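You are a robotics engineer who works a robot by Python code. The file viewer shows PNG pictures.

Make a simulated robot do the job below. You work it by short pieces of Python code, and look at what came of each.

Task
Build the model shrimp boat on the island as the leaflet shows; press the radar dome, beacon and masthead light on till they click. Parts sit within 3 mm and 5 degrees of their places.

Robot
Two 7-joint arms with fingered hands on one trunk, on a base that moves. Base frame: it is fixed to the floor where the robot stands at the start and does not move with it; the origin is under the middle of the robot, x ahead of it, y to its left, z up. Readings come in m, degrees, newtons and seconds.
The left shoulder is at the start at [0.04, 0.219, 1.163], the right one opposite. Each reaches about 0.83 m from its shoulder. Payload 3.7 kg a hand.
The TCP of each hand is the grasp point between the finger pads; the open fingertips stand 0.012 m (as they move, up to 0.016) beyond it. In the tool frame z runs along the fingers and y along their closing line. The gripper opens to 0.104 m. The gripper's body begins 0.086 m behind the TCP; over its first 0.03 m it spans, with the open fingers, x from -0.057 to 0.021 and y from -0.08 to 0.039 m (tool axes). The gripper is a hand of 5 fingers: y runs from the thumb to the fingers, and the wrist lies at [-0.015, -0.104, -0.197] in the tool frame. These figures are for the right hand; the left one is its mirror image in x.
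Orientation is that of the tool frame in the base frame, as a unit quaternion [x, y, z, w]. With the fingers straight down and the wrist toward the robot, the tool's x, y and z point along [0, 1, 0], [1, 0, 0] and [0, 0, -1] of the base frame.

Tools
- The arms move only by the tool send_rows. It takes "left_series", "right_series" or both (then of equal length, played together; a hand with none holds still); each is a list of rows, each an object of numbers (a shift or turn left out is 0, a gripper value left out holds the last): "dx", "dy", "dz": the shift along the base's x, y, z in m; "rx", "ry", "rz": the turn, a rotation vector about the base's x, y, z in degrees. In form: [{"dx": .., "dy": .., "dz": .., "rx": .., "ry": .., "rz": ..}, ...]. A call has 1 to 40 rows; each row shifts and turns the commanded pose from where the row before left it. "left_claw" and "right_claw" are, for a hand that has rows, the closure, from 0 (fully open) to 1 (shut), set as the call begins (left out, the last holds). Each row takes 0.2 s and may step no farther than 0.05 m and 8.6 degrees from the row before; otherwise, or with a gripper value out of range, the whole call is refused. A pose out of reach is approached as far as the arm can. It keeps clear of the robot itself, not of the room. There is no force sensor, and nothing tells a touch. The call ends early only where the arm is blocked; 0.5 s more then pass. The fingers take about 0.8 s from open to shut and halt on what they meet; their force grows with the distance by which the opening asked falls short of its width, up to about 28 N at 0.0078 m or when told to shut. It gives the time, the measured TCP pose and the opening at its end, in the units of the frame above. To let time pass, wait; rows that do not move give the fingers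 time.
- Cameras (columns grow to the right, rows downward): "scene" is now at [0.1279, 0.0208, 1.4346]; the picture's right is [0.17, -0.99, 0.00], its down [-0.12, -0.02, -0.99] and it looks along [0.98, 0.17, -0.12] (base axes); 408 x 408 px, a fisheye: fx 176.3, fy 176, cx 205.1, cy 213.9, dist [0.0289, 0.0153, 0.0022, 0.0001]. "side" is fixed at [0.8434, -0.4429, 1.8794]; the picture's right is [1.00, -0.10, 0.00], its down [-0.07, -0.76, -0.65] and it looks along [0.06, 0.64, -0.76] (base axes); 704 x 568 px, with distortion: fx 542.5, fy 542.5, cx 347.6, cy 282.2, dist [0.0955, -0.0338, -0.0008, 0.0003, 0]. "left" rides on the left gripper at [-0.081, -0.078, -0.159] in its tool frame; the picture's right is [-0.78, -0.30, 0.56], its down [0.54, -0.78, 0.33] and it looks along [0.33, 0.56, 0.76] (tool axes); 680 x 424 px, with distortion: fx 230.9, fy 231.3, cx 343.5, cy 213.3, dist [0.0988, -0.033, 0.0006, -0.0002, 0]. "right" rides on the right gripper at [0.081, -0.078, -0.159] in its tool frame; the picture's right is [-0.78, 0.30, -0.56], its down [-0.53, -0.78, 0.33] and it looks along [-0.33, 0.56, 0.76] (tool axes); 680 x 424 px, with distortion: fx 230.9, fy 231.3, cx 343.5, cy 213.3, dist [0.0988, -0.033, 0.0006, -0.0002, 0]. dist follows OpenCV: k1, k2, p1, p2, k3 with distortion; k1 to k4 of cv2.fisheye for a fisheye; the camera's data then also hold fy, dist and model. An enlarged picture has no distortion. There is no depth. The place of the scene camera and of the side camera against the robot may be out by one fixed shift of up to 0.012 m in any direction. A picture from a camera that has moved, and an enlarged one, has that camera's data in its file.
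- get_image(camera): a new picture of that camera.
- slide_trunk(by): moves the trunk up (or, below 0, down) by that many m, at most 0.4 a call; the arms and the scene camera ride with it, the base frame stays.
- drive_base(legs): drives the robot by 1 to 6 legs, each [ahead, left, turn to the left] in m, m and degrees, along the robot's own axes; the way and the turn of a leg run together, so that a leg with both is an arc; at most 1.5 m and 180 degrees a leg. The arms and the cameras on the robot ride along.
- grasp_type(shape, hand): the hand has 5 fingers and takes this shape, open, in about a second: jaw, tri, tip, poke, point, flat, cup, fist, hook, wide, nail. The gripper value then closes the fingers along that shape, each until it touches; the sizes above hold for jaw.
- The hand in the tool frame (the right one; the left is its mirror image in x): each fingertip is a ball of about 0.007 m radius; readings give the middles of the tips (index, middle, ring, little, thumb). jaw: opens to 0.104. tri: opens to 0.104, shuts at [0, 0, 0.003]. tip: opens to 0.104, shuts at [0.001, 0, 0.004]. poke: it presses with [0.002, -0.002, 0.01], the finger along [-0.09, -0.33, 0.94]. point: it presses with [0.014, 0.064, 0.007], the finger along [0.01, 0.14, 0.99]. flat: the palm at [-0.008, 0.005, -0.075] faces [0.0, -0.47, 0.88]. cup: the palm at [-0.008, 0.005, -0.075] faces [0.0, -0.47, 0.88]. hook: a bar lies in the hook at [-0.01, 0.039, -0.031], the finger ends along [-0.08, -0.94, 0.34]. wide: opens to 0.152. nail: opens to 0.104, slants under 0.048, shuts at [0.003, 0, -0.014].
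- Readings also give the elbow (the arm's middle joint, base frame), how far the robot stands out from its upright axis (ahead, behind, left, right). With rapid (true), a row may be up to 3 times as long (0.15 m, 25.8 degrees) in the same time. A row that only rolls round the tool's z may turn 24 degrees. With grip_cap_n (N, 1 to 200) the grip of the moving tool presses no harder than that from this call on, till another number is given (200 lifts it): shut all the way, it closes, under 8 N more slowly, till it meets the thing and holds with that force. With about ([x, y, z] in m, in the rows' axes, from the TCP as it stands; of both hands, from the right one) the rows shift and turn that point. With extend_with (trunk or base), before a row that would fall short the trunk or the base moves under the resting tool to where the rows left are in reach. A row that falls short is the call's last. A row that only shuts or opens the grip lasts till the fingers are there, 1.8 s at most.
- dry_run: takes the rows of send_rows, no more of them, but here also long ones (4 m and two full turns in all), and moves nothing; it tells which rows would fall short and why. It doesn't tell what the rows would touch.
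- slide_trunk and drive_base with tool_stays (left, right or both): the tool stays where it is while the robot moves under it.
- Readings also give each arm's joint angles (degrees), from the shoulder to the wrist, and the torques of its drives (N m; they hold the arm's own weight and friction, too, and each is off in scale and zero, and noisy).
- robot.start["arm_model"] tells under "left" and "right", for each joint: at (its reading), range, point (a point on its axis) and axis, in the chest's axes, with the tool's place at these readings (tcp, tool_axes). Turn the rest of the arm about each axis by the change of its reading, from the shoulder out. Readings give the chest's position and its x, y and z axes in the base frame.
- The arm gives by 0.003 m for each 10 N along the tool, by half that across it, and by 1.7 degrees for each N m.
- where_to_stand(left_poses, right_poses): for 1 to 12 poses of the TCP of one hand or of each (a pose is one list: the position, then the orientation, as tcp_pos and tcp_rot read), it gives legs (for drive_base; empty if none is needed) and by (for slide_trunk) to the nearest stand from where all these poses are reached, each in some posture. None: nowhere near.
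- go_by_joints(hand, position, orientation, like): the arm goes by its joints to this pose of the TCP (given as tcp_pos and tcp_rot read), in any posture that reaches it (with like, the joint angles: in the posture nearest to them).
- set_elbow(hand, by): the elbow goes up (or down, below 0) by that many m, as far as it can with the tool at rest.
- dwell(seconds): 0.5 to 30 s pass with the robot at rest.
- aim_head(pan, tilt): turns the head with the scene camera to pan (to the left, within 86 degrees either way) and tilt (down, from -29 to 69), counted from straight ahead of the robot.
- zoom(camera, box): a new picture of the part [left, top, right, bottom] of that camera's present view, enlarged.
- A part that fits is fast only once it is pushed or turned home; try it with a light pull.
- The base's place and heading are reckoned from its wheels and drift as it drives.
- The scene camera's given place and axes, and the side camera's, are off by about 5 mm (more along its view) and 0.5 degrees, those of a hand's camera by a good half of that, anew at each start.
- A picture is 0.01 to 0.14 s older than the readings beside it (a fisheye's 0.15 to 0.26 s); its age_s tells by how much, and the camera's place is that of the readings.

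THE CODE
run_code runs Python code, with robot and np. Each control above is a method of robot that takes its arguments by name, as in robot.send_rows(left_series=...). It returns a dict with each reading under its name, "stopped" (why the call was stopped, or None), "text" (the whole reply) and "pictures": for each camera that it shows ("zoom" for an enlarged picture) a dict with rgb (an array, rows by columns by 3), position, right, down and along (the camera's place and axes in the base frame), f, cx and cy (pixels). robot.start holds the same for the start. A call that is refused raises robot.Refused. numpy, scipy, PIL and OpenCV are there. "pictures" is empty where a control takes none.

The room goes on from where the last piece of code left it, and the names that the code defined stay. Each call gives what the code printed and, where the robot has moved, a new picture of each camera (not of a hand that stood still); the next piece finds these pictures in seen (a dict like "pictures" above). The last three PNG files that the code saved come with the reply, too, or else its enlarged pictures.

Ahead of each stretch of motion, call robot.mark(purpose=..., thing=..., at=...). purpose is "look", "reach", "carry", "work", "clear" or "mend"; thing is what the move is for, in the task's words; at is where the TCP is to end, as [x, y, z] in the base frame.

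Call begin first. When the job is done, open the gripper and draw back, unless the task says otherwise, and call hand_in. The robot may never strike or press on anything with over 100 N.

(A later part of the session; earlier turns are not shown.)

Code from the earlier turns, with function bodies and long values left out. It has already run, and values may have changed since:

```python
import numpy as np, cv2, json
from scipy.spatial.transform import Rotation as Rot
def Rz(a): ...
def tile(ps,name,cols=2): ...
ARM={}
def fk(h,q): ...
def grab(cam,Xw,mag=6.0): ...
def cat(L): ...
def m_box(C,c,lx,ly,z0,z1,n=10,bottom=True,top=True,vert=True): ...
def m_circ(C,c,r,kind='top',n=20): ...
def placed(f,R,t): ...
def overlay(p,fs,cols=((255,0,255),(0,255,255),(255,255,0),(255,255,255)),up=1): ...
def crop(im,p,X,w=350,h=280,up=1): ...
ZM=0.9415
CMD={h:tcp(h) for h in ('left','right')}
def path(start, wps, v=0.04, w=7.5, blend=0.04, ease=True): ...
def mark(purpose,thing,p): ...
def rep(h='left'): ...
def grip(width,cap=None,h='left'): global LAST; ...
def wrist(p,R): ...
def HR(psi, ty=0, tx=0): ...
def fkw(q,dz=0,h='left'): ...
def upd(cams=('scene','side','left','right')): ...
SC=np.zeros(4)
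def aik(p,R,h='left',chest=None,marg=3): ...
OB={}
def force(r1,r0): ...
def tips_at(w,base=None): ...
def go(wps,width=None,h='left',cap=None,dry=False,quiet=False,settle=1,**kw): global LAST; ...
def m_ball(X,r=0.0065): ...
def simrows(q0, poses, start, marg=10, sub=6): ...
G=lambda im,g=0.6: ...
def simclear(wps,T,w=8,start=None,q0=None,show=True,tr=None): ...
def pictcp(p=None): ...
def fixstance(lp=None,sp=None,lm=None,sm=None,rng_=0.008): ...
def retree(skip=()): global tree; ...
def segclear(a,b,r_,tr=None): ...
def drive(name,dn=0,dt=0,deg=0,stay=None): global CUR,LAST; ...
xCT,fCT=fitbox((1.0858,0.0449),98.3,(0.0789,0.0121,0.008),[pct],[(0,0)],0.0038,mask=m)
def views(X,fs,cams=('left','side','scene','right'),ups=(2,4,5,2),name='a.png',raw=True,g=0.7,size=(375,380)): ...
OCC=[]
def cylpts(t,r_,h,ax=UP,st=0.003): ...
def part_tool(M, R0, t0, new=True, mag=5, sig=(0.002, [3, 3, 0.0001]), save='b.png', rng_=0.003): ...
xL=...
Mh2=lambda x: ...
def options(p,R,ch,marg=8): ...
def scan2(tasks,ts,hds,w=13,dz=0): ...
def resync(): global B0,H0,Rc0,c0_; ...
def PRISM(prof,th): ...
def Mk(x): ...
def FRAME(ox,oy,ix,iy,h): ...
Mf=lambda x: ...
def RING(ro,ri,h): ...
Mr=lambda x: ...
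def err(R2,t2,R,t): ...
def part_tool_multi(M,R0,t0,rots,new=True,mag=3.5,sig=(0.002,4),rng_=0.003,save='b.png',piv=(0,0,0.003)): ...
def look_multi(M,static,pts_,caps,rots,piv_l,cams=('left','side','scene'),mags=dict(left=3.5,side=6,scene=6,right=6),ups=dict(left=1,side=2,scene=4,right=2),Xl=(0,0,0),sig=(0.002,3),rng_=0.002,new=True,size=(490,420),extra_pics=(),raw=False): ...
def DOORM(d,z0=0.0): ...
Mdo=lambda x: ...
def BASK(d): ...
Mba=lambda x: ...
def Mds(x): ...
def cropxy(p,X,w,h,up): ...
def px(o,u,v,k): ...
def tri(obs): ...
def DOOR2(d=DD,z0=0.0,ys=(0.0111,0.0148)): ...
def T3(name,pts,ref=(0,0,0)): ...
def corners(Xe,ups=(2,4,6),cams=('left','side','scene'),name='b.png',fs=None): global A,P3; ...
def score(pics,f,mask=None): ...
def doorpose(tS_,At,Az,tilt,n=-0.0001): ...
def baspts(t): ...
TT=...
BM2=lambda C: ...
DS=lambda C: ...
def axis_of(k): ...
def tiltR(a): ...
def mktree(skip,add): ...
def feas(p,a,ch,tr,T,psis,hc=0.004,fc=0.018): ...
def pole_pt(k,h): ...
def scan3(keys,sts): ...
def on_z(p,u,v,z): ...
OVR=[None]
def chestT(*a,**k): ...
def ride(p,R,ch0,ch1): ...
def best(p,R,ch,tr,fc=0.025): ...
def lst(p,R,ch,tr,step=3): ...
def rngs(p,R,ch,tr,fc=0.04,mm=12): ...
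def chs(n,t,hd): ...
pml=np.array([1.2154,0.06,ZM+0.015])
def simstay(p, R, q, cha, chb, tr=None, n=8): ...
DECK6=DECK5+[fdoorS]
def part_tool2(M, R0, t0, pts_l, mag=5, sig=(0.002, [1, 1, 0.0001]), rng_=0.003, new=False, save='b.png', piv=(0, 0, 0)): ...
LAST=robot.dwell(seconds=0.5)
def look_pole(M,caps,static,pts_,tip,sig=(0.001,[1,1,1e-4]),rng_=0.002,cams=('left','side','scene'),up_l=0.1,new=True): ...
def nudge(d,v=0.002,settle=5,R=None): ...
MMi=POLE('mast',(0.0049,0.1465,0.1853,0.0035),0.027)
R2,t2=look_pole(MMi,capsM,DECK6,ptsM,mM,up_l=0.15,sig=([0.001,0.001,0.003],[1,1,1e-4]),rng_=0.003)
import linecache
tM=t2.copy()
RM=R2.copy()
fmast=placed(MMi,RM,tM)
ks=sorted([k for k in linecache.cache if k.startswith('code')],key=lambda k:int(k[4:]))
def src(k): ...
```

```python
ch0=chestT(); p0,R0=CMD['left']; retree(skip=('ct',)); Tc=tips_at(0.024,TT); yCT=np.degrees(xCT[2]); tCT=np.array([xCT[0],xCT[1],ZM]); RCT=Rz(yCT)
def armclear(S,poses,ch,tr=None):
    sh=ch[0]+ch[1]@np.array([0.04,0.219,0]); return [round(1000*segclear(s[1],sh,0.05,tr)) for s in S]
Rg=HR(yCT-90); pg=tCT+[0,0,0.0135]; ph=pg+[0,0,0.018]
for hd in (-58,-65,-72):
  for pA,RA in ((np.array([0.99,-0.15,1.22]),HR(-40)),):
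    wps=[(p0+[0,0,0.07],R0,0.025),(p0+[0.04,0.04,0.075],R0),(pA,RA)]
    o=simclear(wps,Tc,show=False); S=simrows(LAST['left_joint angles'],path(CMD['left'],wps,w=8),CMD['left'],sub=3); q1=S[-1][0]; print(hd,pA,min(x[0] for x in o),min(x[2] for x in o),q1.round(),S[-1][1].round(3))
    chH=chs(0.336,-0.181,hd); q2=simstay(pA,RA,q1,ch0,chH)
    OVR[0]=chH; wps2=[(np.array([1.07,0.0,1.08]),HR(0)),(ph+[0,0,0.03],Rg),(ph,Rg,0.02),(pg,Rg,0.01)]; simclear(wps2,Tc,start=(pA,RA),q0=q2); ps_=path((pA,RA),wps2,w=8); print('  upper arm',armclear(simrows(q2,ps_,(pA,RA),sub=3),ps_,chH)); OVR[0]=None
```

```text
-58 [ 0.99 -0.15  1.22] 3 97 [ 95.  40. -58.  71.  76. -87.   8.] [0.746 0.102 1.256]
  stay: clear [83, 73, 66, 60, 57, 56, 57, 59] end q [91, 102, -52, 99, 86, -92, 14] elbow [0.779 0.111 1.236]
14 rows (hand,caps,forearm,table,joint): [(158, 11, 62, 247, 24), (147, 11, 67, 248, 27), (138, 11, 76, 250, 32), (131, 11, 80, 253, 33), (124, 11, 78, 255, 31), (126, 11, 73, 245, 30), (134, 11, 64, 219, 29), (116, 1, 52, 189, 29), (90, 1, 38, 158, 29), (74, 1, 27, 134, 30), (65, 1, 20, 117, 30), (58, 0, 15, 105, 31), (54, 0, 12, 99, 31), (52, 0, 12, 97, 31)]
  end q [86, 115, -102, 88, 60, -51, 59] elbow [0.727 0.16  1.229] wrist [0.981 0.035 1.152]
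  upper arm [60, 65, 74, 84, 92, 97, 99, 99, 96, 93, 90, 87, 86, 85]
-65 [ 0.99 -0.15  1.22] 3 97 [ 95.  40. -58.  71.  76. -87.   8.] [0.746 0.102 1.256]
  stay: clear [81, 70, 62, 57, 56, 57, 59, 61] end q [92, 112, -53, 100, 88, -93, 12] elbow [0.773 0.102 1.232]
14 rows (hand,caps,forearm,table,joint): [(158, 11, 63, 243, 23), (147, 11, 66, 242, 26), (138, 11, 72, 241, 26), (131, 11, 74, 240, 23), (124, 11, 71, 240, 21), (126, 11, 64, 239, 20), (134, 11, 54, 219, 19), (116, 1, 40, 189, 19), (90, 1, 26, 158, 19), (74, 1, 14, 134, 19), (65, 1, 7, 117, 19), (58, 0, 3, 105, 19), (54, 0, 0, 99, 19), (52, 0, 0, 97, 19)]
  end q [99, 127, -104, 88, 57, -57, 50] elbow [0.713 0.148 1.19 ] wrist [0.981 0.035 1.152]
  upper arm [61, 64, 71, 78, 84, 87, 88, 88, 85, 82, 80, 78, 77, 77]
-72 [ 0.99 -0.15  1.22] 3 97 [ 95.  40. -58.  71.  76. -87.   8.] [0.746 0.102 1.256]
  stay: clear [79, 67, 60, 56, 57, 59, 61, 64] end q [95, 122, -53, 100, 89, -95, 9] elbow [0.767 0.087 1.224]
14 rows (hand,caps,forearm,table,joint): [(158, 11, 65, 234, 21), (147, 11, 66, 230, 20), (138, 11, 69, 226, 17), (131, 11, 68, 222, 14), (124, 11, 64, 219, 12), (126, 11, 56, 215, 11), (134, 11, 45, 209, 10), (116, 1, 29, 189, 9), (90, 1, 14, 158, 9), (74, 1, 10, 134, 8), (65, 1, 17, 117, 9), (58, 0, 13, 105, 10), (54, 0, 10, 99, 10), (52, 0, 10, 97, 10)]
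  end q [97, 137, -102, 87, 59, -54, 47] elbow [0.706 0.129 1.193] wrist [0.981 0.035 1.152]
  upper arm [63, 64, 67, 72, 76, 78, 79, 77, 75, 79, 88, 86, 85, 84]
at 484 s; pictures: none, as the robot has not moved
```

```python
def lst(p,R,ch,tr=None,step=3,lo=-110,hi=0):
    W=wrist(np.array(p),R); d,o=aik(np.array(p),R,chest=ch); o=[x for x in o if x[1][5]<0 and x[2][2]>1.1 and lo<x[0]<hi]; o.sort(key=lambda x:x[0]); sh=ch[0]+ch[1]@np.array([0.04,0.219,0])
    for x in o[::step]: print('  phi %d'%x[0],x[1].round().astype(int).tolist(),'m %d'%x[3],'el',x[2].round(3),'c %d'%(1000*segclear(W,x[2],0.048,tr)),'cu %d'%(1000*segclear(x[2],sh,0.05,tr)))
for t_,hd in ((-0.181,-56),(-0.22,-56)):
    ch=chs(0.336,t_,hd); print(t_,hd,'ct'); lst(pg,Rg,ch)
    for tx in (0,10): print(' ml',tx); lst(pml,HR(15,0,tx),ch,step=6)
```

```text
-0.181 -56 ct
  phi -108 [132, 119, -120, 84, 46, -67, 43] m 27 el [0.721 0.148 1.125] c -13 cu 59
  phi -105 [-52, 62, 61, 84, 48, -66, 45] m 14 el [0.722 0.152 1.135] c -15 cu 59
  phi -99 [120, 116, -117, 84, 51, -63, 48] m 30 el [0.724 0.156 1.154] c -17 cu 58
  phi -93 [112, 114, -114, 84, 54, -59, 51] m 32 el [0.726 0.159 1.173] c -14 cu 59
  phi -84 [98, 112, -108, 84, 58, -54, 55] m 34 el [0.731 0.16  1.203] c -1 cu 66
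  phi -75 [83, 111, -101, 84, 62, -49, 59] m 36 el [0.737 0.156 1.232] c 14 cu 78
  phi -66 [66, 110, -92, 84, 66, -43, 63] m 36 el [0.744 0.147 1.259] c 30 cu 94
  phi -57 [50, 110, -83, 84, 69, -37, 66] m 36 el [0.752 0.135 1.285] c 47 cu 111
  phi -48 [34, 111, -75, 84, 73, -31, 70] m 35 el [0.76  0.119 1.308] c 62 cu 129
  phi -39 [19, 113, -68, 84, 76, -25, 73] m 33 el [0.769 0.099 1.329] c 75 cu 148
  phi -29 [6, 116, -64, 84, 79, -19, 77] m 31 el [0.779 0.076 1.345] c 88 cu 166
  phi -21 [-5, 118, -60, 84, 82, -13, 80] m 28 el [0.788 0.051 1.358] c 98 cu 183
  phi -12 [-15, 121, -59, 84, 85, -7, 84] m 25 el [0.797 0.023 1.366] c 107 cu 199
  phi -9 [162, 58, 122, 84, 86, -5, 86] m 8 el [0.8   0.014 1.368] c 110 cu 204
  phi -3 [-24, 124, -58, 84, 76, -1, 100] m 22 el [ 0.806 -0.005  1.37 ] c 114 cu 214
 ml 0
  phi -108 [50, 75, -35, 18, 63, -50, 14] m 16 el [0.835 0.009 1.176] c 81 cu 81
  phi -90 [58, 77, -60, 18, 80, -47, 15] m 16 el [0.836 0.01  1.185] c 82 cu 82
  phi -72 [70, 77, -89, 18, 98, -44, 15] m 16 el [0.838 0.009 1.194] c 86 cu 86
  phi -54 [82, 77, -119, 18, 116, -41, 14] m 16 el [0.839 0.006 1.201] c 92 cu 92
 ml 10
  phi -108 [-3, 75, 16, 45, 46, -46, 33] m 42 el [0.801 0.068 1.144] c 23 cu 26
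  phi -90 [-8, 81, 5, 45, 58, -41, 40] m 42 el [0.805 0.073 1.174] c 23 cu 25
  phi -72 [1, 88, -21, 45, 71, -34, 45] m 42 el [0.811 0.07  1.203] c 38 cu 41
  phi -54 [-44, 95, 7, 45, 85, -27, 48] m 22 el [0.818 0.057 1.23 ] c 62 cu 67
  phi -36 [-45, 101, -9, 45, 102, -20, 47] m 21 el [0.827 0.037 1.251] c 87 cu 95
  phi -18 [-51, 107, -19, 45, 128, -14, 37] m 14 el [0.835 0.011 1.265] c 111 cu 123
-0.22 -56 ct
  phi -108 [128, 121, -115, 81, 49, -65, 37] m 26 el [0.711 0.118 1.128] c 5 cu 71
  phi -105 [-55, 60, 65, 81, 51, -63, 38] m 10 el [0.711 0.121 1.137] c 4 cu 70
  phi -99 [118, 118, -113, 81, 54, -60, 41] m 28 el [0.712 0.126 1.155] c 2 cu 69
  phi -93 [110, 117, -111, 81, 57, -56, 44] m 30 el [0.714 0.129 1.174] c 3 cu 70
  phi -84 [98, 115, -107, 81, 62, -51, 48] m 32 el [0.719 0.13  1.202] c 11 cu 76
  phi -75 [85, 113, -102, 81, 66, -46, 51] m 33 el [0.725 0.126 1.23 ] c 23 cu 86
  phi -66 [71, 113, -96, 81, 70, -40, 54] m 34 el [0.732 0.119 1.256] c 37 cu 100
  phi -57 [56, 112, -90, 81, 74, -34, 57] m 34 el [0.74  0.107 1.281] c 52 cu 117
  phi -48 [41, 113, -83, 81, 79, -29, 60] m 34 el [0.749 0.092 1.303] c 66 cu 134
  phi -39 [27, 114, -77, 81, 84, -23, 62] m 33 el [0.759 0.074 1.323] c 79 cu 152
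  phi -29 [14, 115, -72, 81, 89, -17, 63] m 31 el [0.77  0.053 1.339] c 91 cu 170
  phi -21 [2, 117, -69, 81, 97, -11, 62] m 30 el [0.781 0.029 1.351] c 101 cu 188
  phi -12 [-9, 119, -66, 81, 117, -5, 48] m 27 el [0.791 0.004 1.359] c 109 cu 205
  phi -3 [161, 59, 116, 81, -139, -3, -49] m 9 el [ 0.802 -0.022  1.363] c 115 cu 221
 ml 0
 ml 10
  phi -108 [-5, 75, 19, 38, 52, -43, 25] m 36 el [0.801 0.032 1.149] c 55 cu 59
  phi -90 [-12, 81, 9, 38, 66, -38, 29] m 36 el [0.803 0.037 1.174] c 54 cu 58
  phi -72 [-12, 86, -8, 38, 80, -32, 33] m 36 el [0.808 0.034 1.198] c 63 cu 68
  phi -54 [-52, 92, 15, 38, 97, -26, 33] m 14 el [0.815 0.024 1.22 ] c 79 cu 86
  phi -36 [-47, 98, -7, 38, 118, -20, 28] m 18 el [0.823 0.008 1.238] c 99 cu 108
  phi -18 [-54, 104, -18, 38, 148, -15, 15] m 12 el [ 0.832 -0.012  1.249] c 117 cu 131
at 484 s; pictures: none, as the robot has not moved
```

```python
def simelbow(q,by):
    q=np.radians(np.array(q,float)); c,Rc=chestT(); P0,R0_,pts=fkw(q); z0=pts[3][2]; lim=ARM['left']['lim']
    for it in range(400):
        P,R,pts=fkw(q)
        if (pts[3][2]-z0)*np.sign(by)>=abs(by): break
        axs=fk('left',q)[3]@Rc.T; J=np.vstack([np.cross(axs,P-pts).T,axs.T]); nv=np.linalg.svd(J)[2][-1]; dz=fkw(q+1e-3*nv)[2][3][2]-pts[3][2]
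        e=np.r_[P0-P,Rot.from_matrix(R0_@R.T).as_rotvec()]; q2_=q+0.01*nv*np.sign(dz*by)+np.linalg.pinv(J)@e
        if (np.minimum(q2_-lim[:,0],lim[:,1]-q2_)<np.radians(4)).any(): break
        q=q2_
    return np.degrees(q)
pA,RA=np.array([0.99,-0.15,1.22]),HR(-40)
wps=[(p0+[0,0,0.07],R0,0.025),(p0+[0.04,0.04,0.075],R0),(pA,RA)]; q1=simrows(LAST['left_joint angles'],path(CMD['left'],wps,w=8),CMD['left'],sub=3)[-1][0]
chH=chs(0.336,-0.181,-56); q2=simstay(pA,RA,q1,ch0,chH); OVR[0]=chH
for by in (0.04,0.07):
    q3=simelbow(q2,by); print(by,q3.round()); simclear(wps2,Tc,start=(pA,RA),q0=q3)
    q4=simrows(q3,path((pA,RA),wps2,w=8),(pA,RA),sub=3)[-1][0]
    Rp=HR(-90); pp=np.array([0.8779,-0.2847,1.2155+0.02]); wps3=[(pg+[0,0,0.04],Rg,0.02),(np.array([1.05,-0.03,1.12]),HR(-15)),(np.array([0.94,-0.22,1.26]),HR(-75)),(pp+[0,0,0.02],Rp),(pp,Rp,0.015)]
    simclear(wps3,Tc,start=(pg,Rg),q0=q4)
OVR[0]=None
```

```text
stay: clear [84, 74, 67, 61, 58, 56, 57, 58] end q [90, 98, -52, 98, 86, -92, 14] elbow [0.78  0.113 1.236]
0.04 [ 60. 106. -31.  98.  94. -82.  14.]
14 rows (hand,caps,forearm,table,joint): [(158, 11, 107, 292, 34), (147, 11, 118, 299, 36), (138, 11, 127, 307, 33), (131, 11, 127, 292, 30), (124, 11, 121, 268, 29), (126, 11, 112, 245, 28), (134, 11, 100, 219, 29), (116, 1, 84, 189, 30), (90, 1, 68, 158, 31), (74, 1, 56, 134, 33), (65, 1, 48, 117, 34), (58, 0, 43, 105, 34), (54, 0, 40, 99, 35), (52, 0, 39, 97, 35)]
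  end q [58, 111, -87, 88, 66, -42, 67] elbow [0.74  0.148 1.277] wrist [0.981 0.035 1.152]
19 rows (hand,caps,forearm,table,joint): [(55, 0, 41, 101, 35), (64, 1, 48, 116, 34), (78, 1, 58, 139, 32), (101, 1, 74, 169, 30), (132, 12, 91, 202, 28), (126, 11, 107, 235, 27), (126, 11, 119, 263, 28), (128, 11, 124, 284, 29), (133, 11, 126, 302, 30), (135, 11, 123, 302, 33), (142, 11, 113, 293, 37), (132, 0, 95, 282, 33), (104, 1, 75, 264, 24), (79, 1, 70, 237, 12), (52, 1, 87, 236, 9), (31, 1, 101, 234, 9), (25, 1, 106, 230, 11), (17, 11, 100, 228, 13), (14, 11, 97, 228, 14)]
  end q [73, 76, -27, 100, 101, -100, -7] elbow [0.837 0.011 1.217] wrist [ 0.893 -0.18   1.433]
0.07 [ 50. 111. -28.  98. 100. -75.  13.]
14 rows (hand,caps,forearm,table,joint): [(158, 11, 139, 322, 34), (147, 11, 146, 327, 32), (138, 11, 149, 316, 29), (131, 11, 145, 292, 27), (124, 11, 137, 268, 26), (126, 11, 126, 245, 26), (134, 11, 112, 219, 27), (116, 1, 95, 189, 28), (90, 1, 79, 158, 30), (74, 1, 65, 134, 32), (65, 1, 57, 117, 33), (58, 0, 51, 105, 34), (54, 0, 48, 99, 35), (52, 0, 47, 97, 35)]
  end q [49, 112, -82, 88, 68, -38, 69] elbow [0.745 0.14  1.291] wrist [0.981 0.035 1.152]
19 rows (hand,caps,forearm,table,joint): [(55, 0, 50, 101, 34), (64, 1, 57, 116, 33), (78, 1, 68, 139, 31), (101, 1, 84, 169, 29), (132, 12, 102, 202, 26), (126, 11, 119, 235, 25), (126, 11, 132, 263, 25), (128, 11, 140, 284, 26), (133, 11, 143, 302, 28), (135, 11, 142, 321, 30), (142, 11, 135, 316, 33), (132, 0, 120, 305, 38), (104, 1, 99, 289, 30), (79, 1, 96, 286, 25), (52, 1, 129, 319, 31), (31, 1, 149, 337, 36), (25, 1, 156, 343, 38), (17, 11, 150, 337, 39), (14, 11, 147, 334, 39)]
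  end q [6, 107, 19, 100, 124, -75, -18] elbow [0.79  0.072 1.324] wrist [ 0.893 -0.18   1.433]
at 484 s; pictures: none, as the robot has not moved
```

```python
retree()
if go(wps,dry=True,w=8):
    go(wps[:1],settle=0,ease=False); mark('reach','crosstree',pg); go(wps[1:],settle=0,w=8)
    c,Rc=chestT(); h0=np.degrees(np.arctan2(Rc[1,0],Rc[0,0])); drive('H',0,0,-56-h0,stay='left')
    LAST=robot.aim_head(pan=58,tilt=33); LAST=robot.set_elbow(hand='left',by=0.07); rep(); print(LAST['stopped'])
    OCC.append(lambda p,q,P,uv: np.ones(len(P),bool))
    DECK7=DECK6+[fmast]
    fixstance(lp=[(0.88,-0.15,1.03),(0.88,-0.25,1.04)],lm=DECK7,sp=[(0.86,-0.13,1.03),(0.87,-0.26,1.04)],sm=DECK7,rng_=0.014); resync()
```

```text
10 every row is in reach
t 485.2 stopped None | tcp [ 0.8759 -0.2854  1.236 ] err mm [-2.6  1.6 -2.1] deg [-0.12  0.15 -0.04] | w 0.0237 | q [98, 27, -60, 82, 79, -90, 18] elbow [0.756 0.037 1.273] chest z 1.2161
t 487.2 stopped None | tcp [ 0.9888 -0.148   1.2187] err mm [-1.2  2.  -1.3] deg [ 0.05  0.29 -0.06] | w 0.0237 | q [96, 40, -60, 70, 77, -87, 7] elbow [0.744 0.103 1.257] chest z 1.215
leg [  0.      0.    -36.009] base [0.3959, 0.1435, -41.2] stopped None
t 492.8 stopped None | tcp [ 0.9874 -0.1451  1.2186] err mm [-2.6  4.9 -1.4] deg [-0.47  0.01  0.26] | w 0.0237 | q [89, 98, -51, 97, 86, -92, 13] elbow [0.776 0.108 1.234] chest z 1.2116
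t 495.9 stopped None | tcp [ 0.9873 -0.145   1.2196] err mm [-2.7  5.  -0.4] deg [-0.43 -0.1   0.26] | w 0.0237 | q [51, 110, -28, 97, 99, -76, 12] elbow [0.741 0.132 1.295] chest z 1.21
None
  reg ('left', 158) inl 1255/1476 things seemed off by [0.1 5.9 1.7] rot [-0.4  -0.03  0.67]
  reg ('scene', 158) inl 1460/1659 things seemed off by [-0.4  6.5  0.1] rot [0.05 0.13 0.67]
scale 0.9837 dz 11.1 tilt [0.01 0.04] left [0.32 0.05 0.08] [ 1.7 -0.7  4.1]
stance change [-0.4  5.3] -0.68
   ('left', 158) [ 0.1 -0.1  1.5] [-0.39 -0.03  0.  ]
   ('scene', 158) [-0.3  0.6  0.1] [ 0.04  0.12 -0.01]
base [ 0.3351 -0.1785  1.218 ] -56.4697387016727 hand [ 0.9889 -0.1532  1.2195] psi -40.42 [ 0.1  -0.43]
at 496 s; pictures: scene, right, left, side, a.png
```

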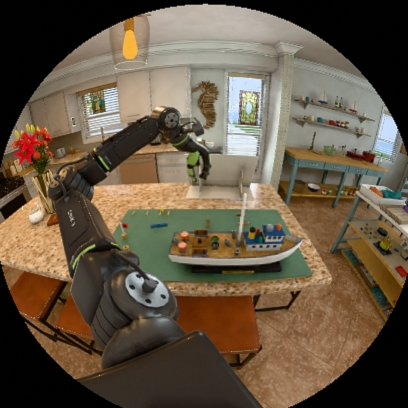

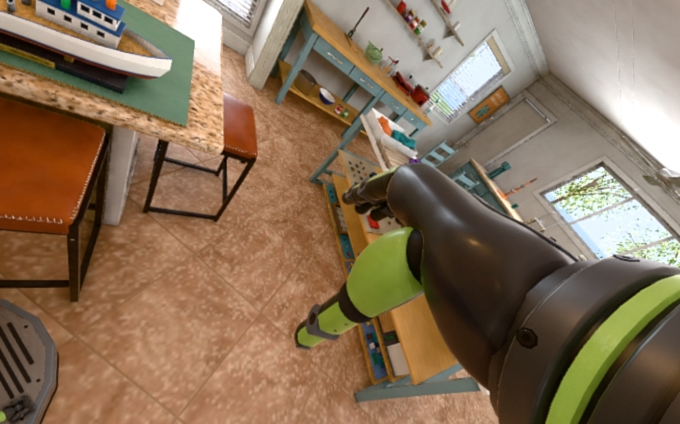

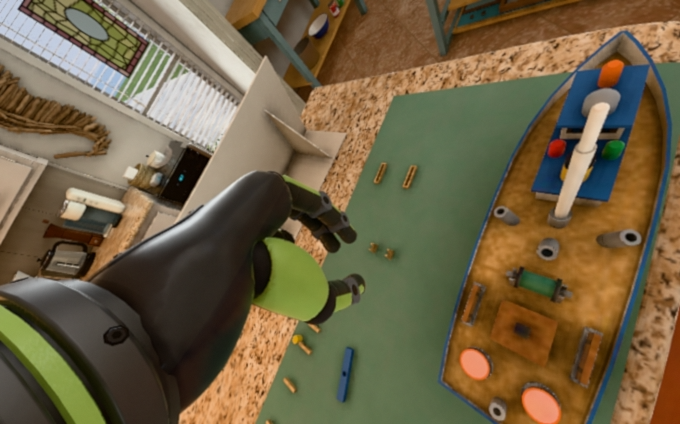

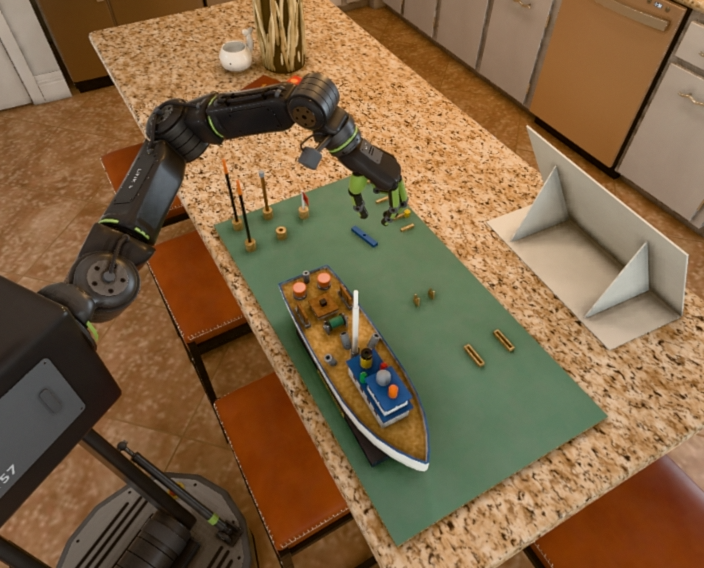

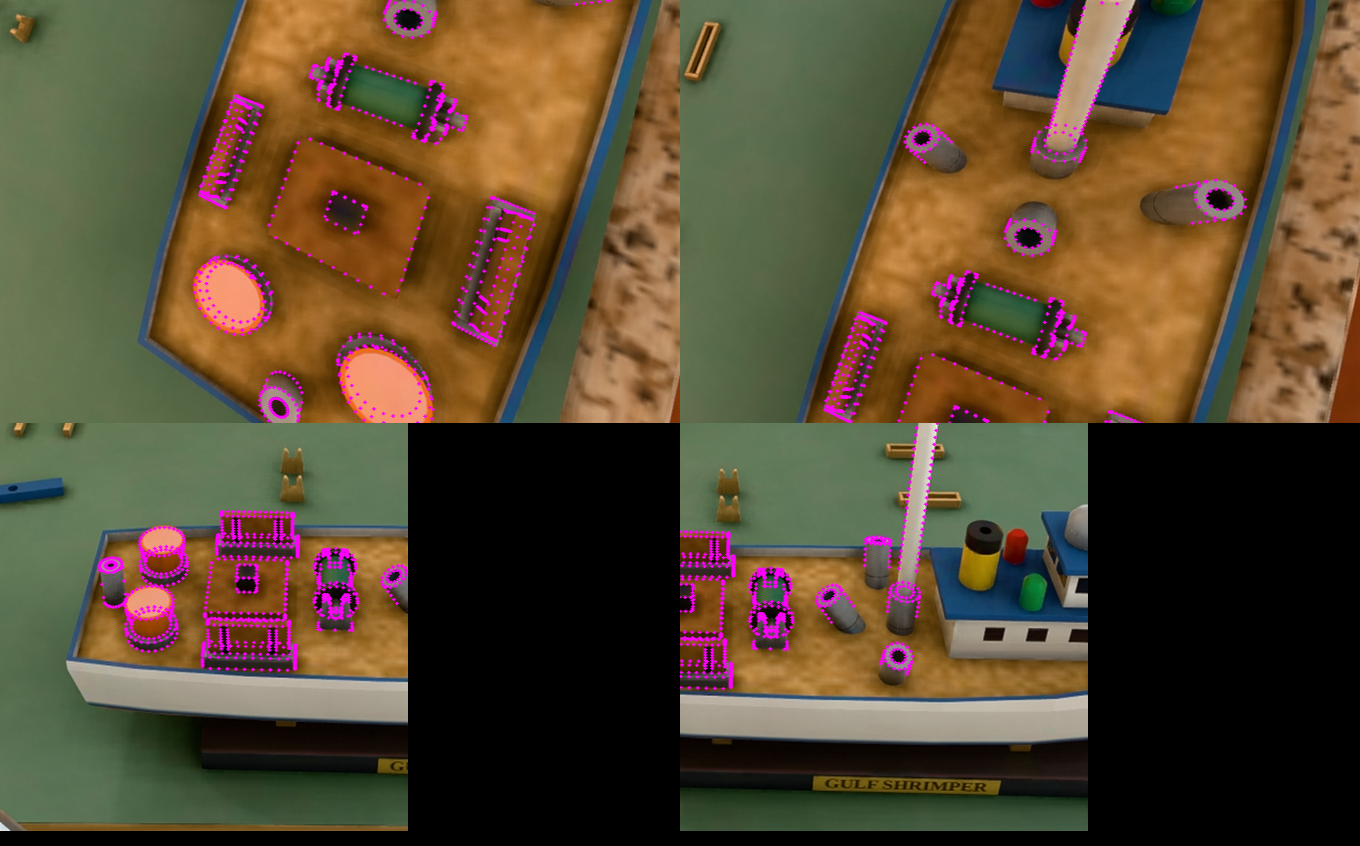

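```python
retree(skip=('ct',)); Rg=HR(yCT-90); pg=tCT+[0,0,0.0135]+Rg@np.array([0.005,0,0])+[0.0015,0.001,0]; ph=pg+[0,0,0.016]
wps2=[(np.array([1.07,0.0,1.08]),HR(0)),(ph+[0,0,0.03],Rg),(ph,Rg,0.02)]; simclear(wps2+[(pg,Rg,0.01)],Tc)
if go(wps2,dry=True,w=8):
    mark('reach','crosstree',pg); go(wps2,width=0.022,w=8,settle=3); r_h=LAST
    CTM=lambda C: cat([m_box(C,(0,0),0.0785,0.0137,0,0.0085,14),m_circ(C,(0,0,0.0085),0.0038,'top',14)])
    upd(); pc,Rc_=pictcp(); print('hand-cmd',(1000*(pc-CMD['left'][0])).round(1))
    R_,t_=part_tool(CTM,Rc_.T@RCT,Rc_.T@(tCT-pc),new=False,mag=3.5,sig=([0.003,0.003,0.0007],[0.3,0.3,2]),rng_=0.003); print(t_, np.degrees(Rot.from_matrix(Rc_@R_@RCT.T).as_rotvec()).round(2),(1000*(pc+Rc_@t_-tCT)).round(1))
    ps=views(tCT+[0,0,0.012],[placed(CTM,RCT,tCT)]+[m_ball(pc+Rc_@(np.array(P)*(1+SC[0])),r_) for P,r_ in zip(np.array(LAST['left_fingertips'])[[0,1,4]],(0.0066,0.0066,0.0078))],cams=('side','scene'),ups=(3,5),size=(700,500),raw=False)
```

```text
14 rows (hand,caps,forearm,table,joint): [(157, 11, 131, 313, 35), (146, 11, 138, 318, 32), (137, 11, 142, 316, 29), (131, 11, 140, 292, 28), (124, 11, 133, 269, 26), (125, 11, 122, 246, 26), (133, 11, 109, 221, 27), (119, 1, 93, 192, 28), (93, 1, 76, 162, 29), (74, 1, 62, 136, 31), (64, 1, 53, 118, 32), (57, 0, 47, 105, 33), (52, 0, 44, 99, 34), (51, 0, 43, 96, 34)]
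  end q [51, 112, -84, 86, 70, -38, 65] elbow [0.738 0.139 1.285] wrist [0.981 0.04  1.152]
12 every row is in reach
t 499.6 stopped None | tcp [1.0835 0.0493 0.9705] err mm [-2.4 -1.  -0.5] deg [ 0.17  0.2  -0.15] | w 0.022 | q [51, 113, -83, 86, 71, -39, 64] elbow [0.737 0.138 1.293] chest z 1.2186
hand-cmd [-4.9 -0.3 -0.9]
  fit: [('left', 78, 80, 0.04)]
  pose [-0.0045 -0.0001  0.029 ] moved [ 2.1 -3.3  0.5] [ 0.62 -0.31 -0.22] | yaw -0.19 up [0.59 0.53]
  tips in part frame mm [[-4.1, -17.4, 24.9], [12.7, -17.7, 25.5], [4.4, 18.9, 26.0]]
[-0.0045 -0.0001  0.029 ] [-0.45  0.53  0.22] [-3.7  1.2 -0.5]
at 500 s; pictures: scene, left, side, b.png, a.png
```

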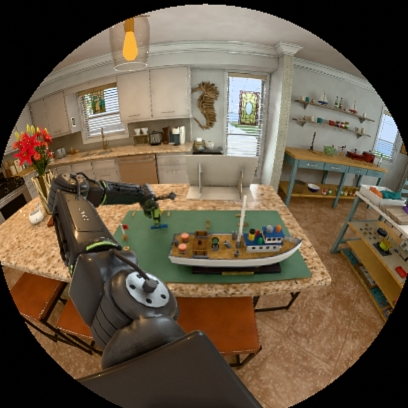

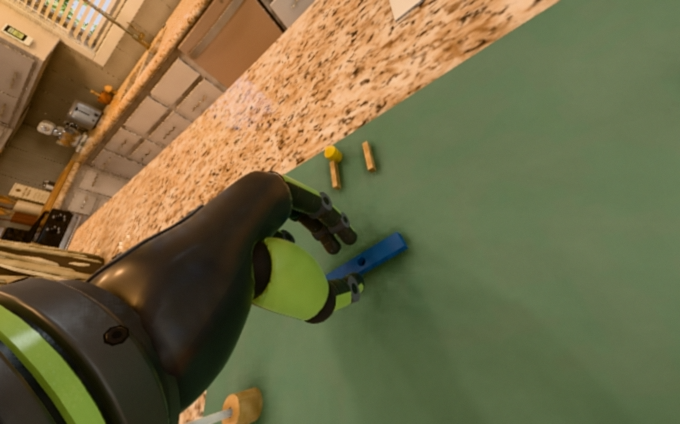

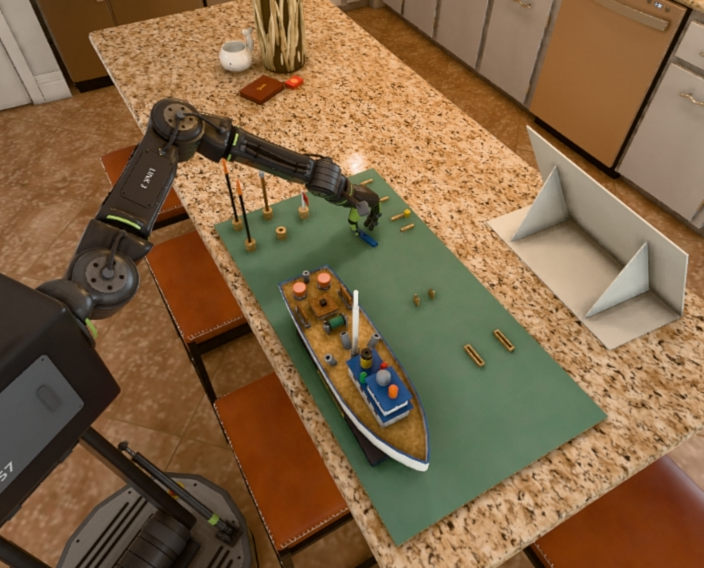

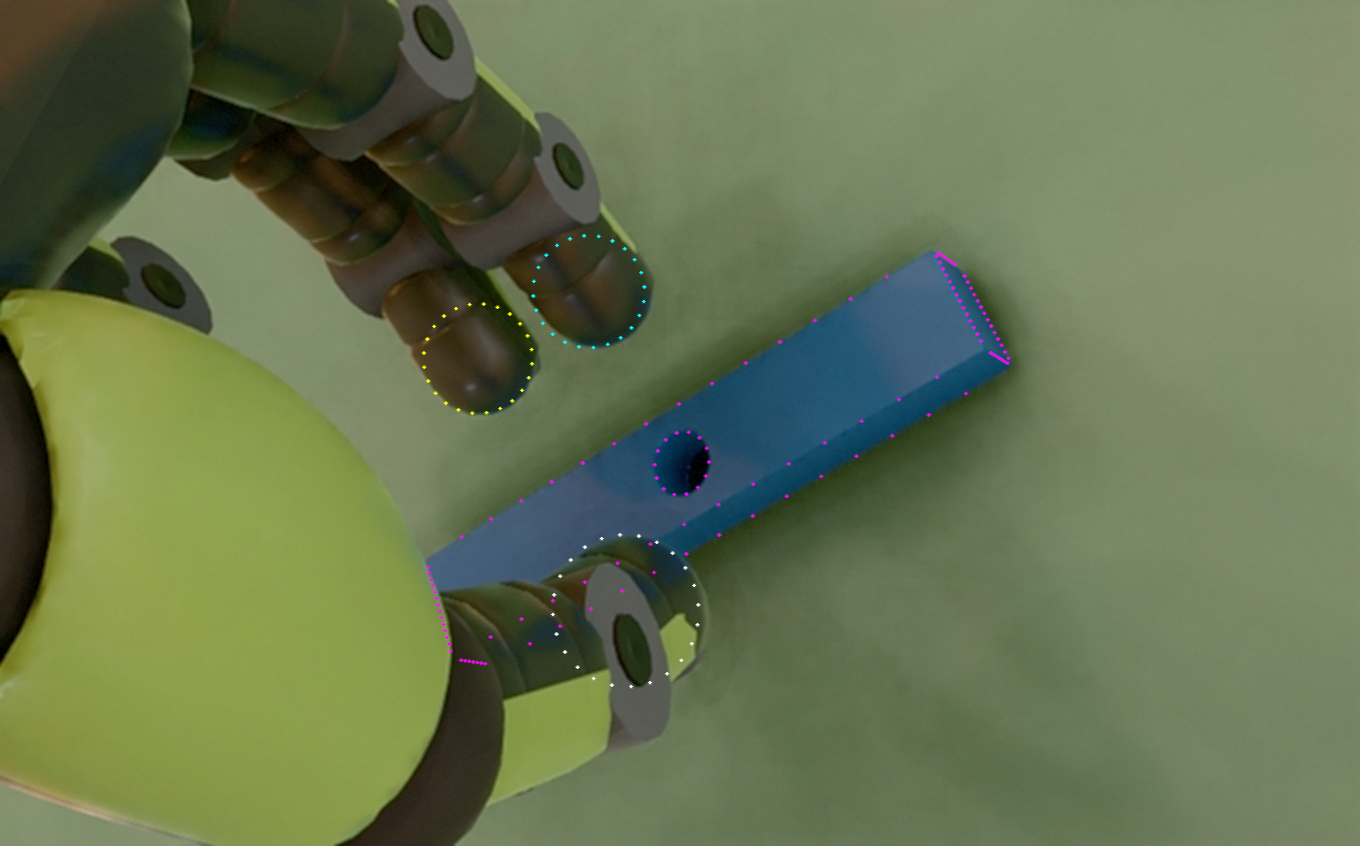

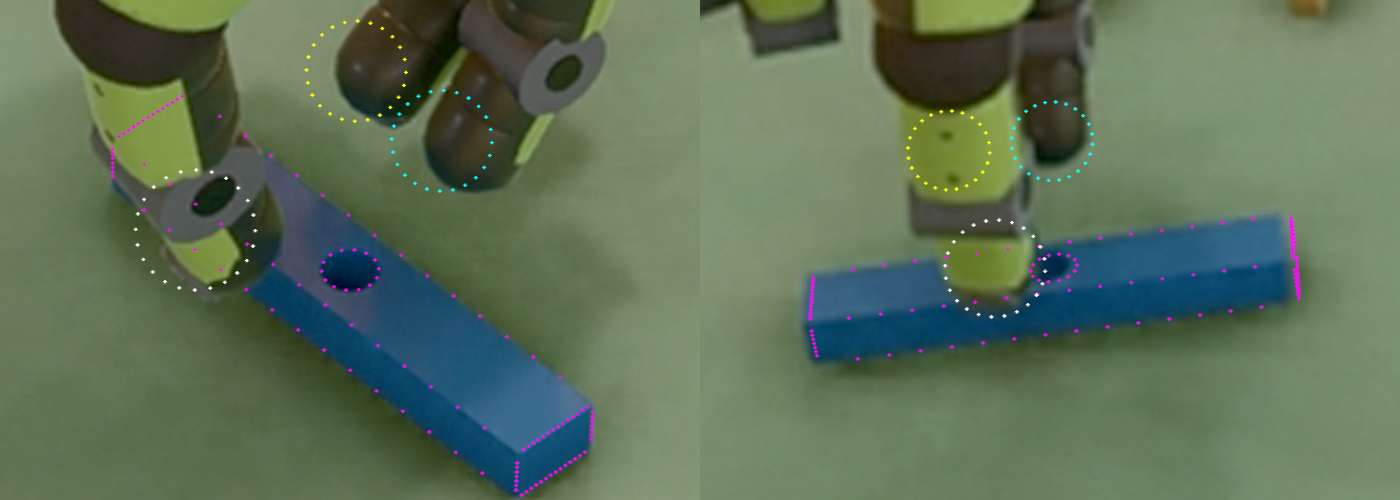

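```python
p0=CMD['left'][0]; d_=Rg@np.array([0.0007,0.0005,0]); pg=p0+d_+[0,0,-0.0158]
go([(pg+[0,0,0.004],Rg,0.006),(pg,Rg,0.003)],settle=2); F=force(LAST,r_h); print(np.round(LAST['left_fingertips'],4).tolist())
upd(); pc,Rc_=pictcp(); R_,t_=part_tool(CTM,R_,t_+np.array([-0.0007,-0.0005,-0.0158]),new=False,mag=3.5,sig=([0.002,0.002,0.001],[0.3,0.3,1]),rng_=0.002)
P3=[grab('side',tCT+[0,0,0.005],6),grab('scene',tCT+[0,0,0.005],6)]; tile([G(crop(overlay(p,[],up=u),p,tCT+[0,0,0.008],700,500,u),0.7) for p,u in zip(P3,(4,6))],'a.png',2)
```

```text
t 501.2 stopped None | tcp [1.0832 0.0498 0.9544] err mm [-3.1 -1.3 -0.8] deg [0.09 0.28 0.11] | w 0.022 | q [50, 112, -85, 85, 69, -37, 67] elbow [0.742 0.131 1.289] chest z 1.2186
  dtorque [ 0.22 -0.01 -0.22  0.04  0.03 -0.03  0.01] force on hand ~ [ 0.2 -0.   0.1]
[[-0.0085, 0.0178, 0.0043], [0.0086, 0.0181, 0.0039], [0.0251, -0.0065, -0.0553], [0.0359, -0.0084, -0.0621], [0.0001, -0.0191, 0.0029]]
  fit: [('left', 81, 84, 0.05)]
  pose [-0.0054 -0.0008  0.0134] moved [-0.1 -0.2  0.1] [ 0.06 -0.06  0.08] | yaw -0.11 up [0.65 0.6 ]
  tips in part frame mm [[-3.1, -18.3, 9.3], [13.7, -18.6, 9.9], [5.4, 18.0, 10.4]]
at 501 s; pictures: scene, left, side, b.png, a.png
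```

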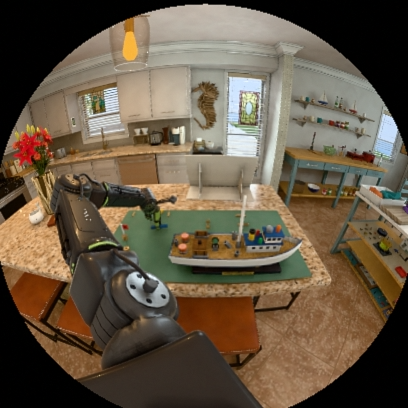

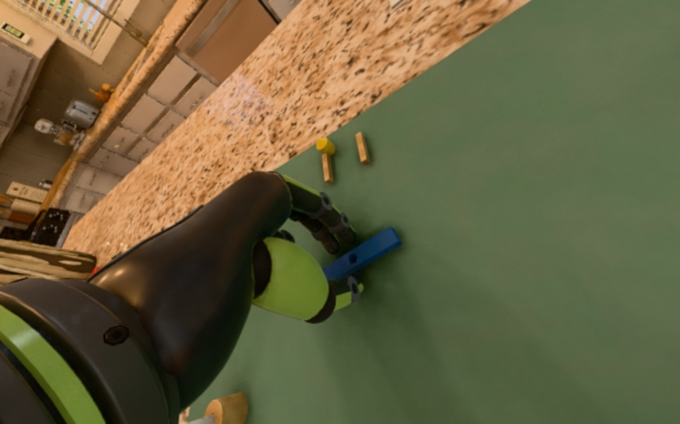

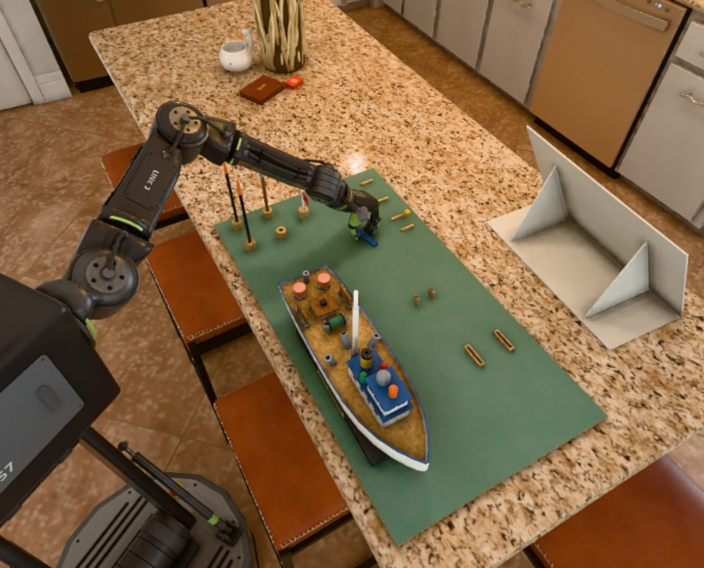

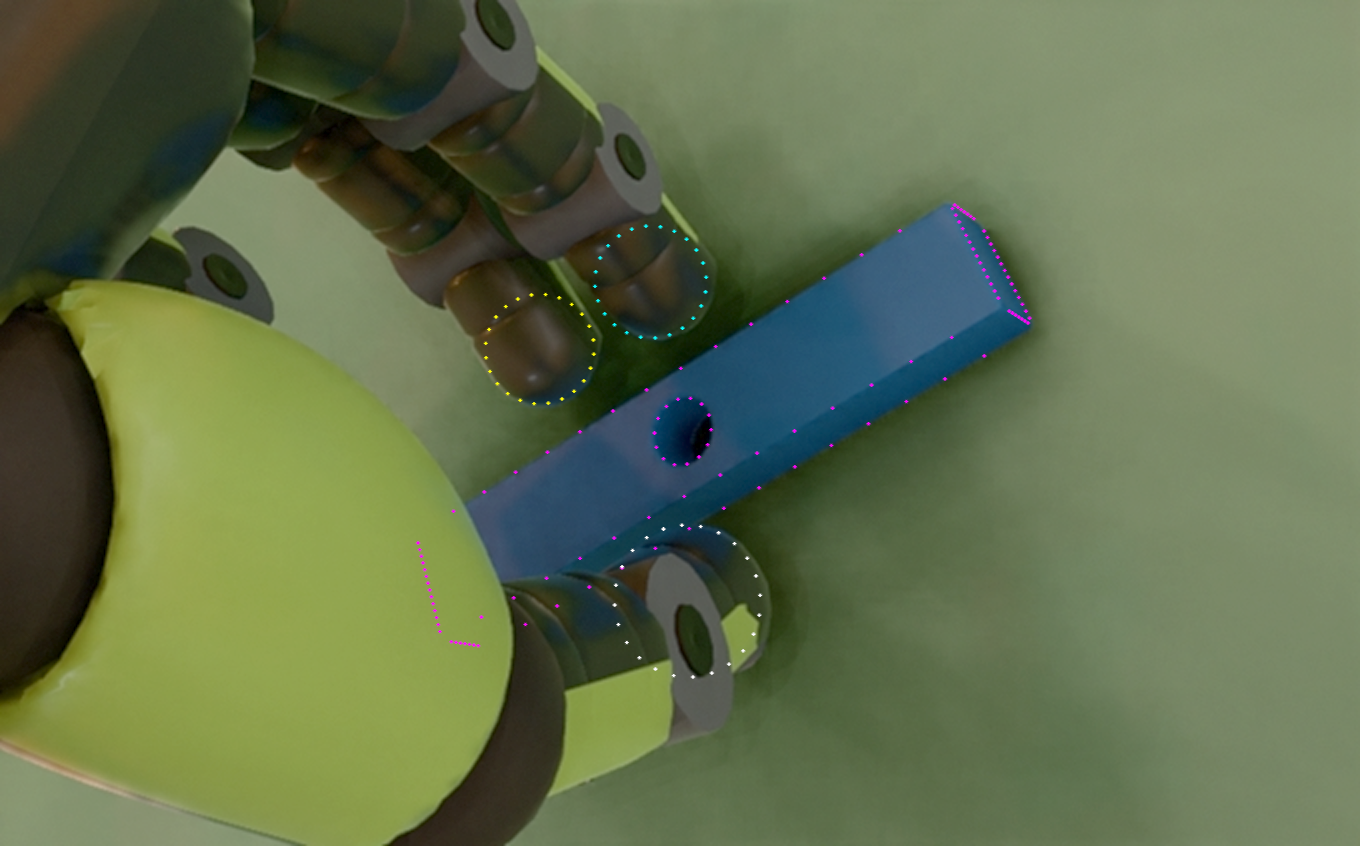

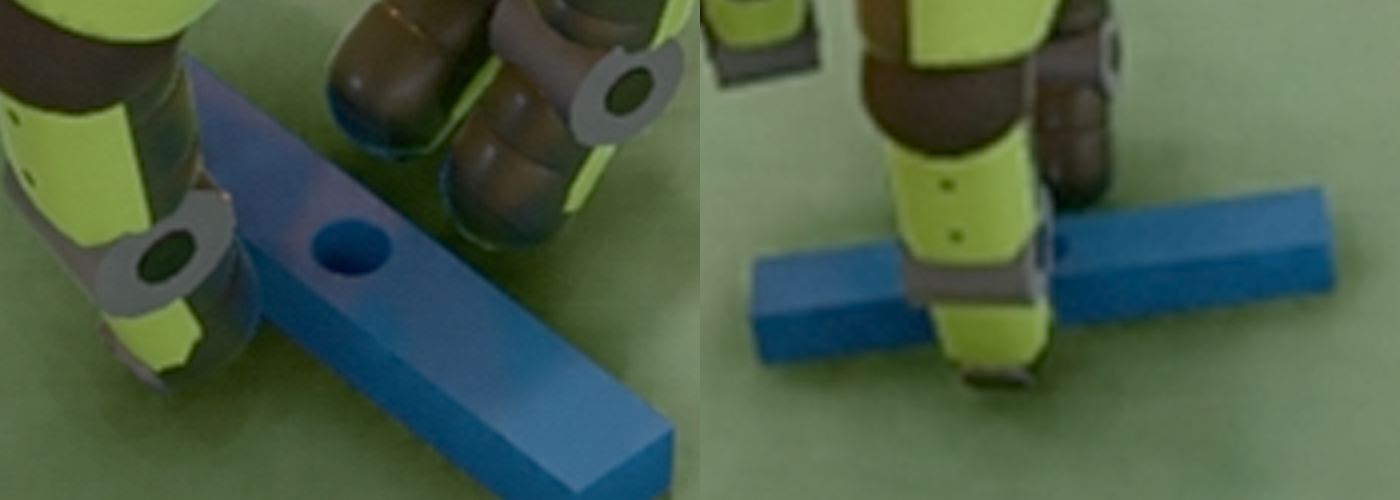

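```python
pg=pg-[0,0,0.0016]; go([(pg,Rg,0.002)],settle=2); F=force(LAST,r_h); print(np.round(LAST['left_fingertips'],4).tolist())
grip(0.002,cap=4); force(LAST,r_h)
upd(); R_,t_=part_tool(CTM,R_,t_-[0,0,0.0013],new=False,mag=3.5,sig=([0.002,0.002,0.001],[3,1,2]),rng_=0.002,save=None)
mark('carry','crosstree',np.array([0.8829,-0.2847,1.19])); go([(pg+[0,0,0.012],Rg,0.005)],settle=1); print(np.round(LAST['left_fingertips'],4).tolist())
upd(); R_,t_=part_tool(CTM,R_,t_,new=False,mag=3.5,sig=([0.002,0.002,0.001],[5,2,2]),rng_=0.002)
P3=[grab('side',tCT+[0,0,0.015],6),grab('scene',tCT+[0,0,0.015],6)]; tile([G(crop(overlay(p,[],up=u),p,tCT+[0,0,0.018],700,500,u),0.7) for p,u in zip(P3,(4,6))],'a.png',2)
```

```text
t 502.0 stopped None | tcp [1.084  0.0496 0.9527] err mm [-2.3 -1.6 -0.9] deg [0.09 0.28 0.11] | w 0.022 | q [50, 111, -85, 85, 69, -37, 67] elbow [0.745 0.13  1.287] chest z 1.2186
  dtorque [ 0.23  0.   -0.69  0.3   0.12 -0.03 -0.01] force on hand ~ [ 1.2 -0.1  0.1]
[[-0.0085, 0.0178, 0.0043], [0.0086, 0.0181, 0.0039], [0.0251, -0.0065, -0.0553], [0.0359, -0.0084, -0.0621], [0.0001, -0.0191, 0.0029]]
t 502.7 stopped None | tcp [1.0841 0.0501 0.9532] err mm [-2.2 -1.1 -0.4] deg [0.09 0.12 0.11] | w 0.0071 | q [50, 111, -85, 85, 69, -37, 67] elbow [0.745 0.13  1.287] chest z 1.2186
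tips [[-0.0086, 0.0108, 0.0047], [0.0097, 0.0116, 0.0041], [0.0251, -0.0065, -0.0553], [0.0359, -0.0084, -0.0621], [-0.0001, -0.0152, 0.0042]]
  dtorque [-0.06 -1.28 -0.91  0.43  0.44 -0.26 -0.13] force on hand ~ [-0.2  0.5  2.9]
  fit: [('left', 68, 70, 0.06)]
  pose [-0.0048 -0.0014  0.0127] moved [ 0.6 -0.5  0.7] [ 0.13 -0.33  2.29] | yaw 2.18 up [0.95 0.76]
  tips in part frame mm [[-3.4, -12.0, 8.2], [14.6, -12.1, 9.1], [4.0, 13.9, 8.5]]
t 503.9 stopped None | tcp [1.0845 0.049  0.9645] err mm [-1.8 -2.2 -1.1] deg [0.17 0.36 0.01] | w 0.0078 | q [50, 112, -83, 85, 70, -38, 65] elbow [0.742 0.134 1.291] chest z 1.2186
[[-0.0101, 0.0105, 0.0041], [0.0094, 0.0126, 0.0036], [0.0249, -0.0058, -0.0617], [0.0365, -0.0067, -0.0672], [-0.0008, -0.0144, 0.0035]]
  fit: [('left', 64, 71, 0.08)]
  pose [-0.0045 -0.0014  0.013 ] moved [ 0.3 -0.1  0.3] [1.01 0.8  1.89] | yaw 4.05 up [0.1  1.79]
  tips in part frame mm [[-4.7, -11.8, 9.3], [14.6, -12.5, 9.9], [2.7, 13.2, 9.2]]
at 504 s; pictures: scene, left, side, b.png, a.png
```

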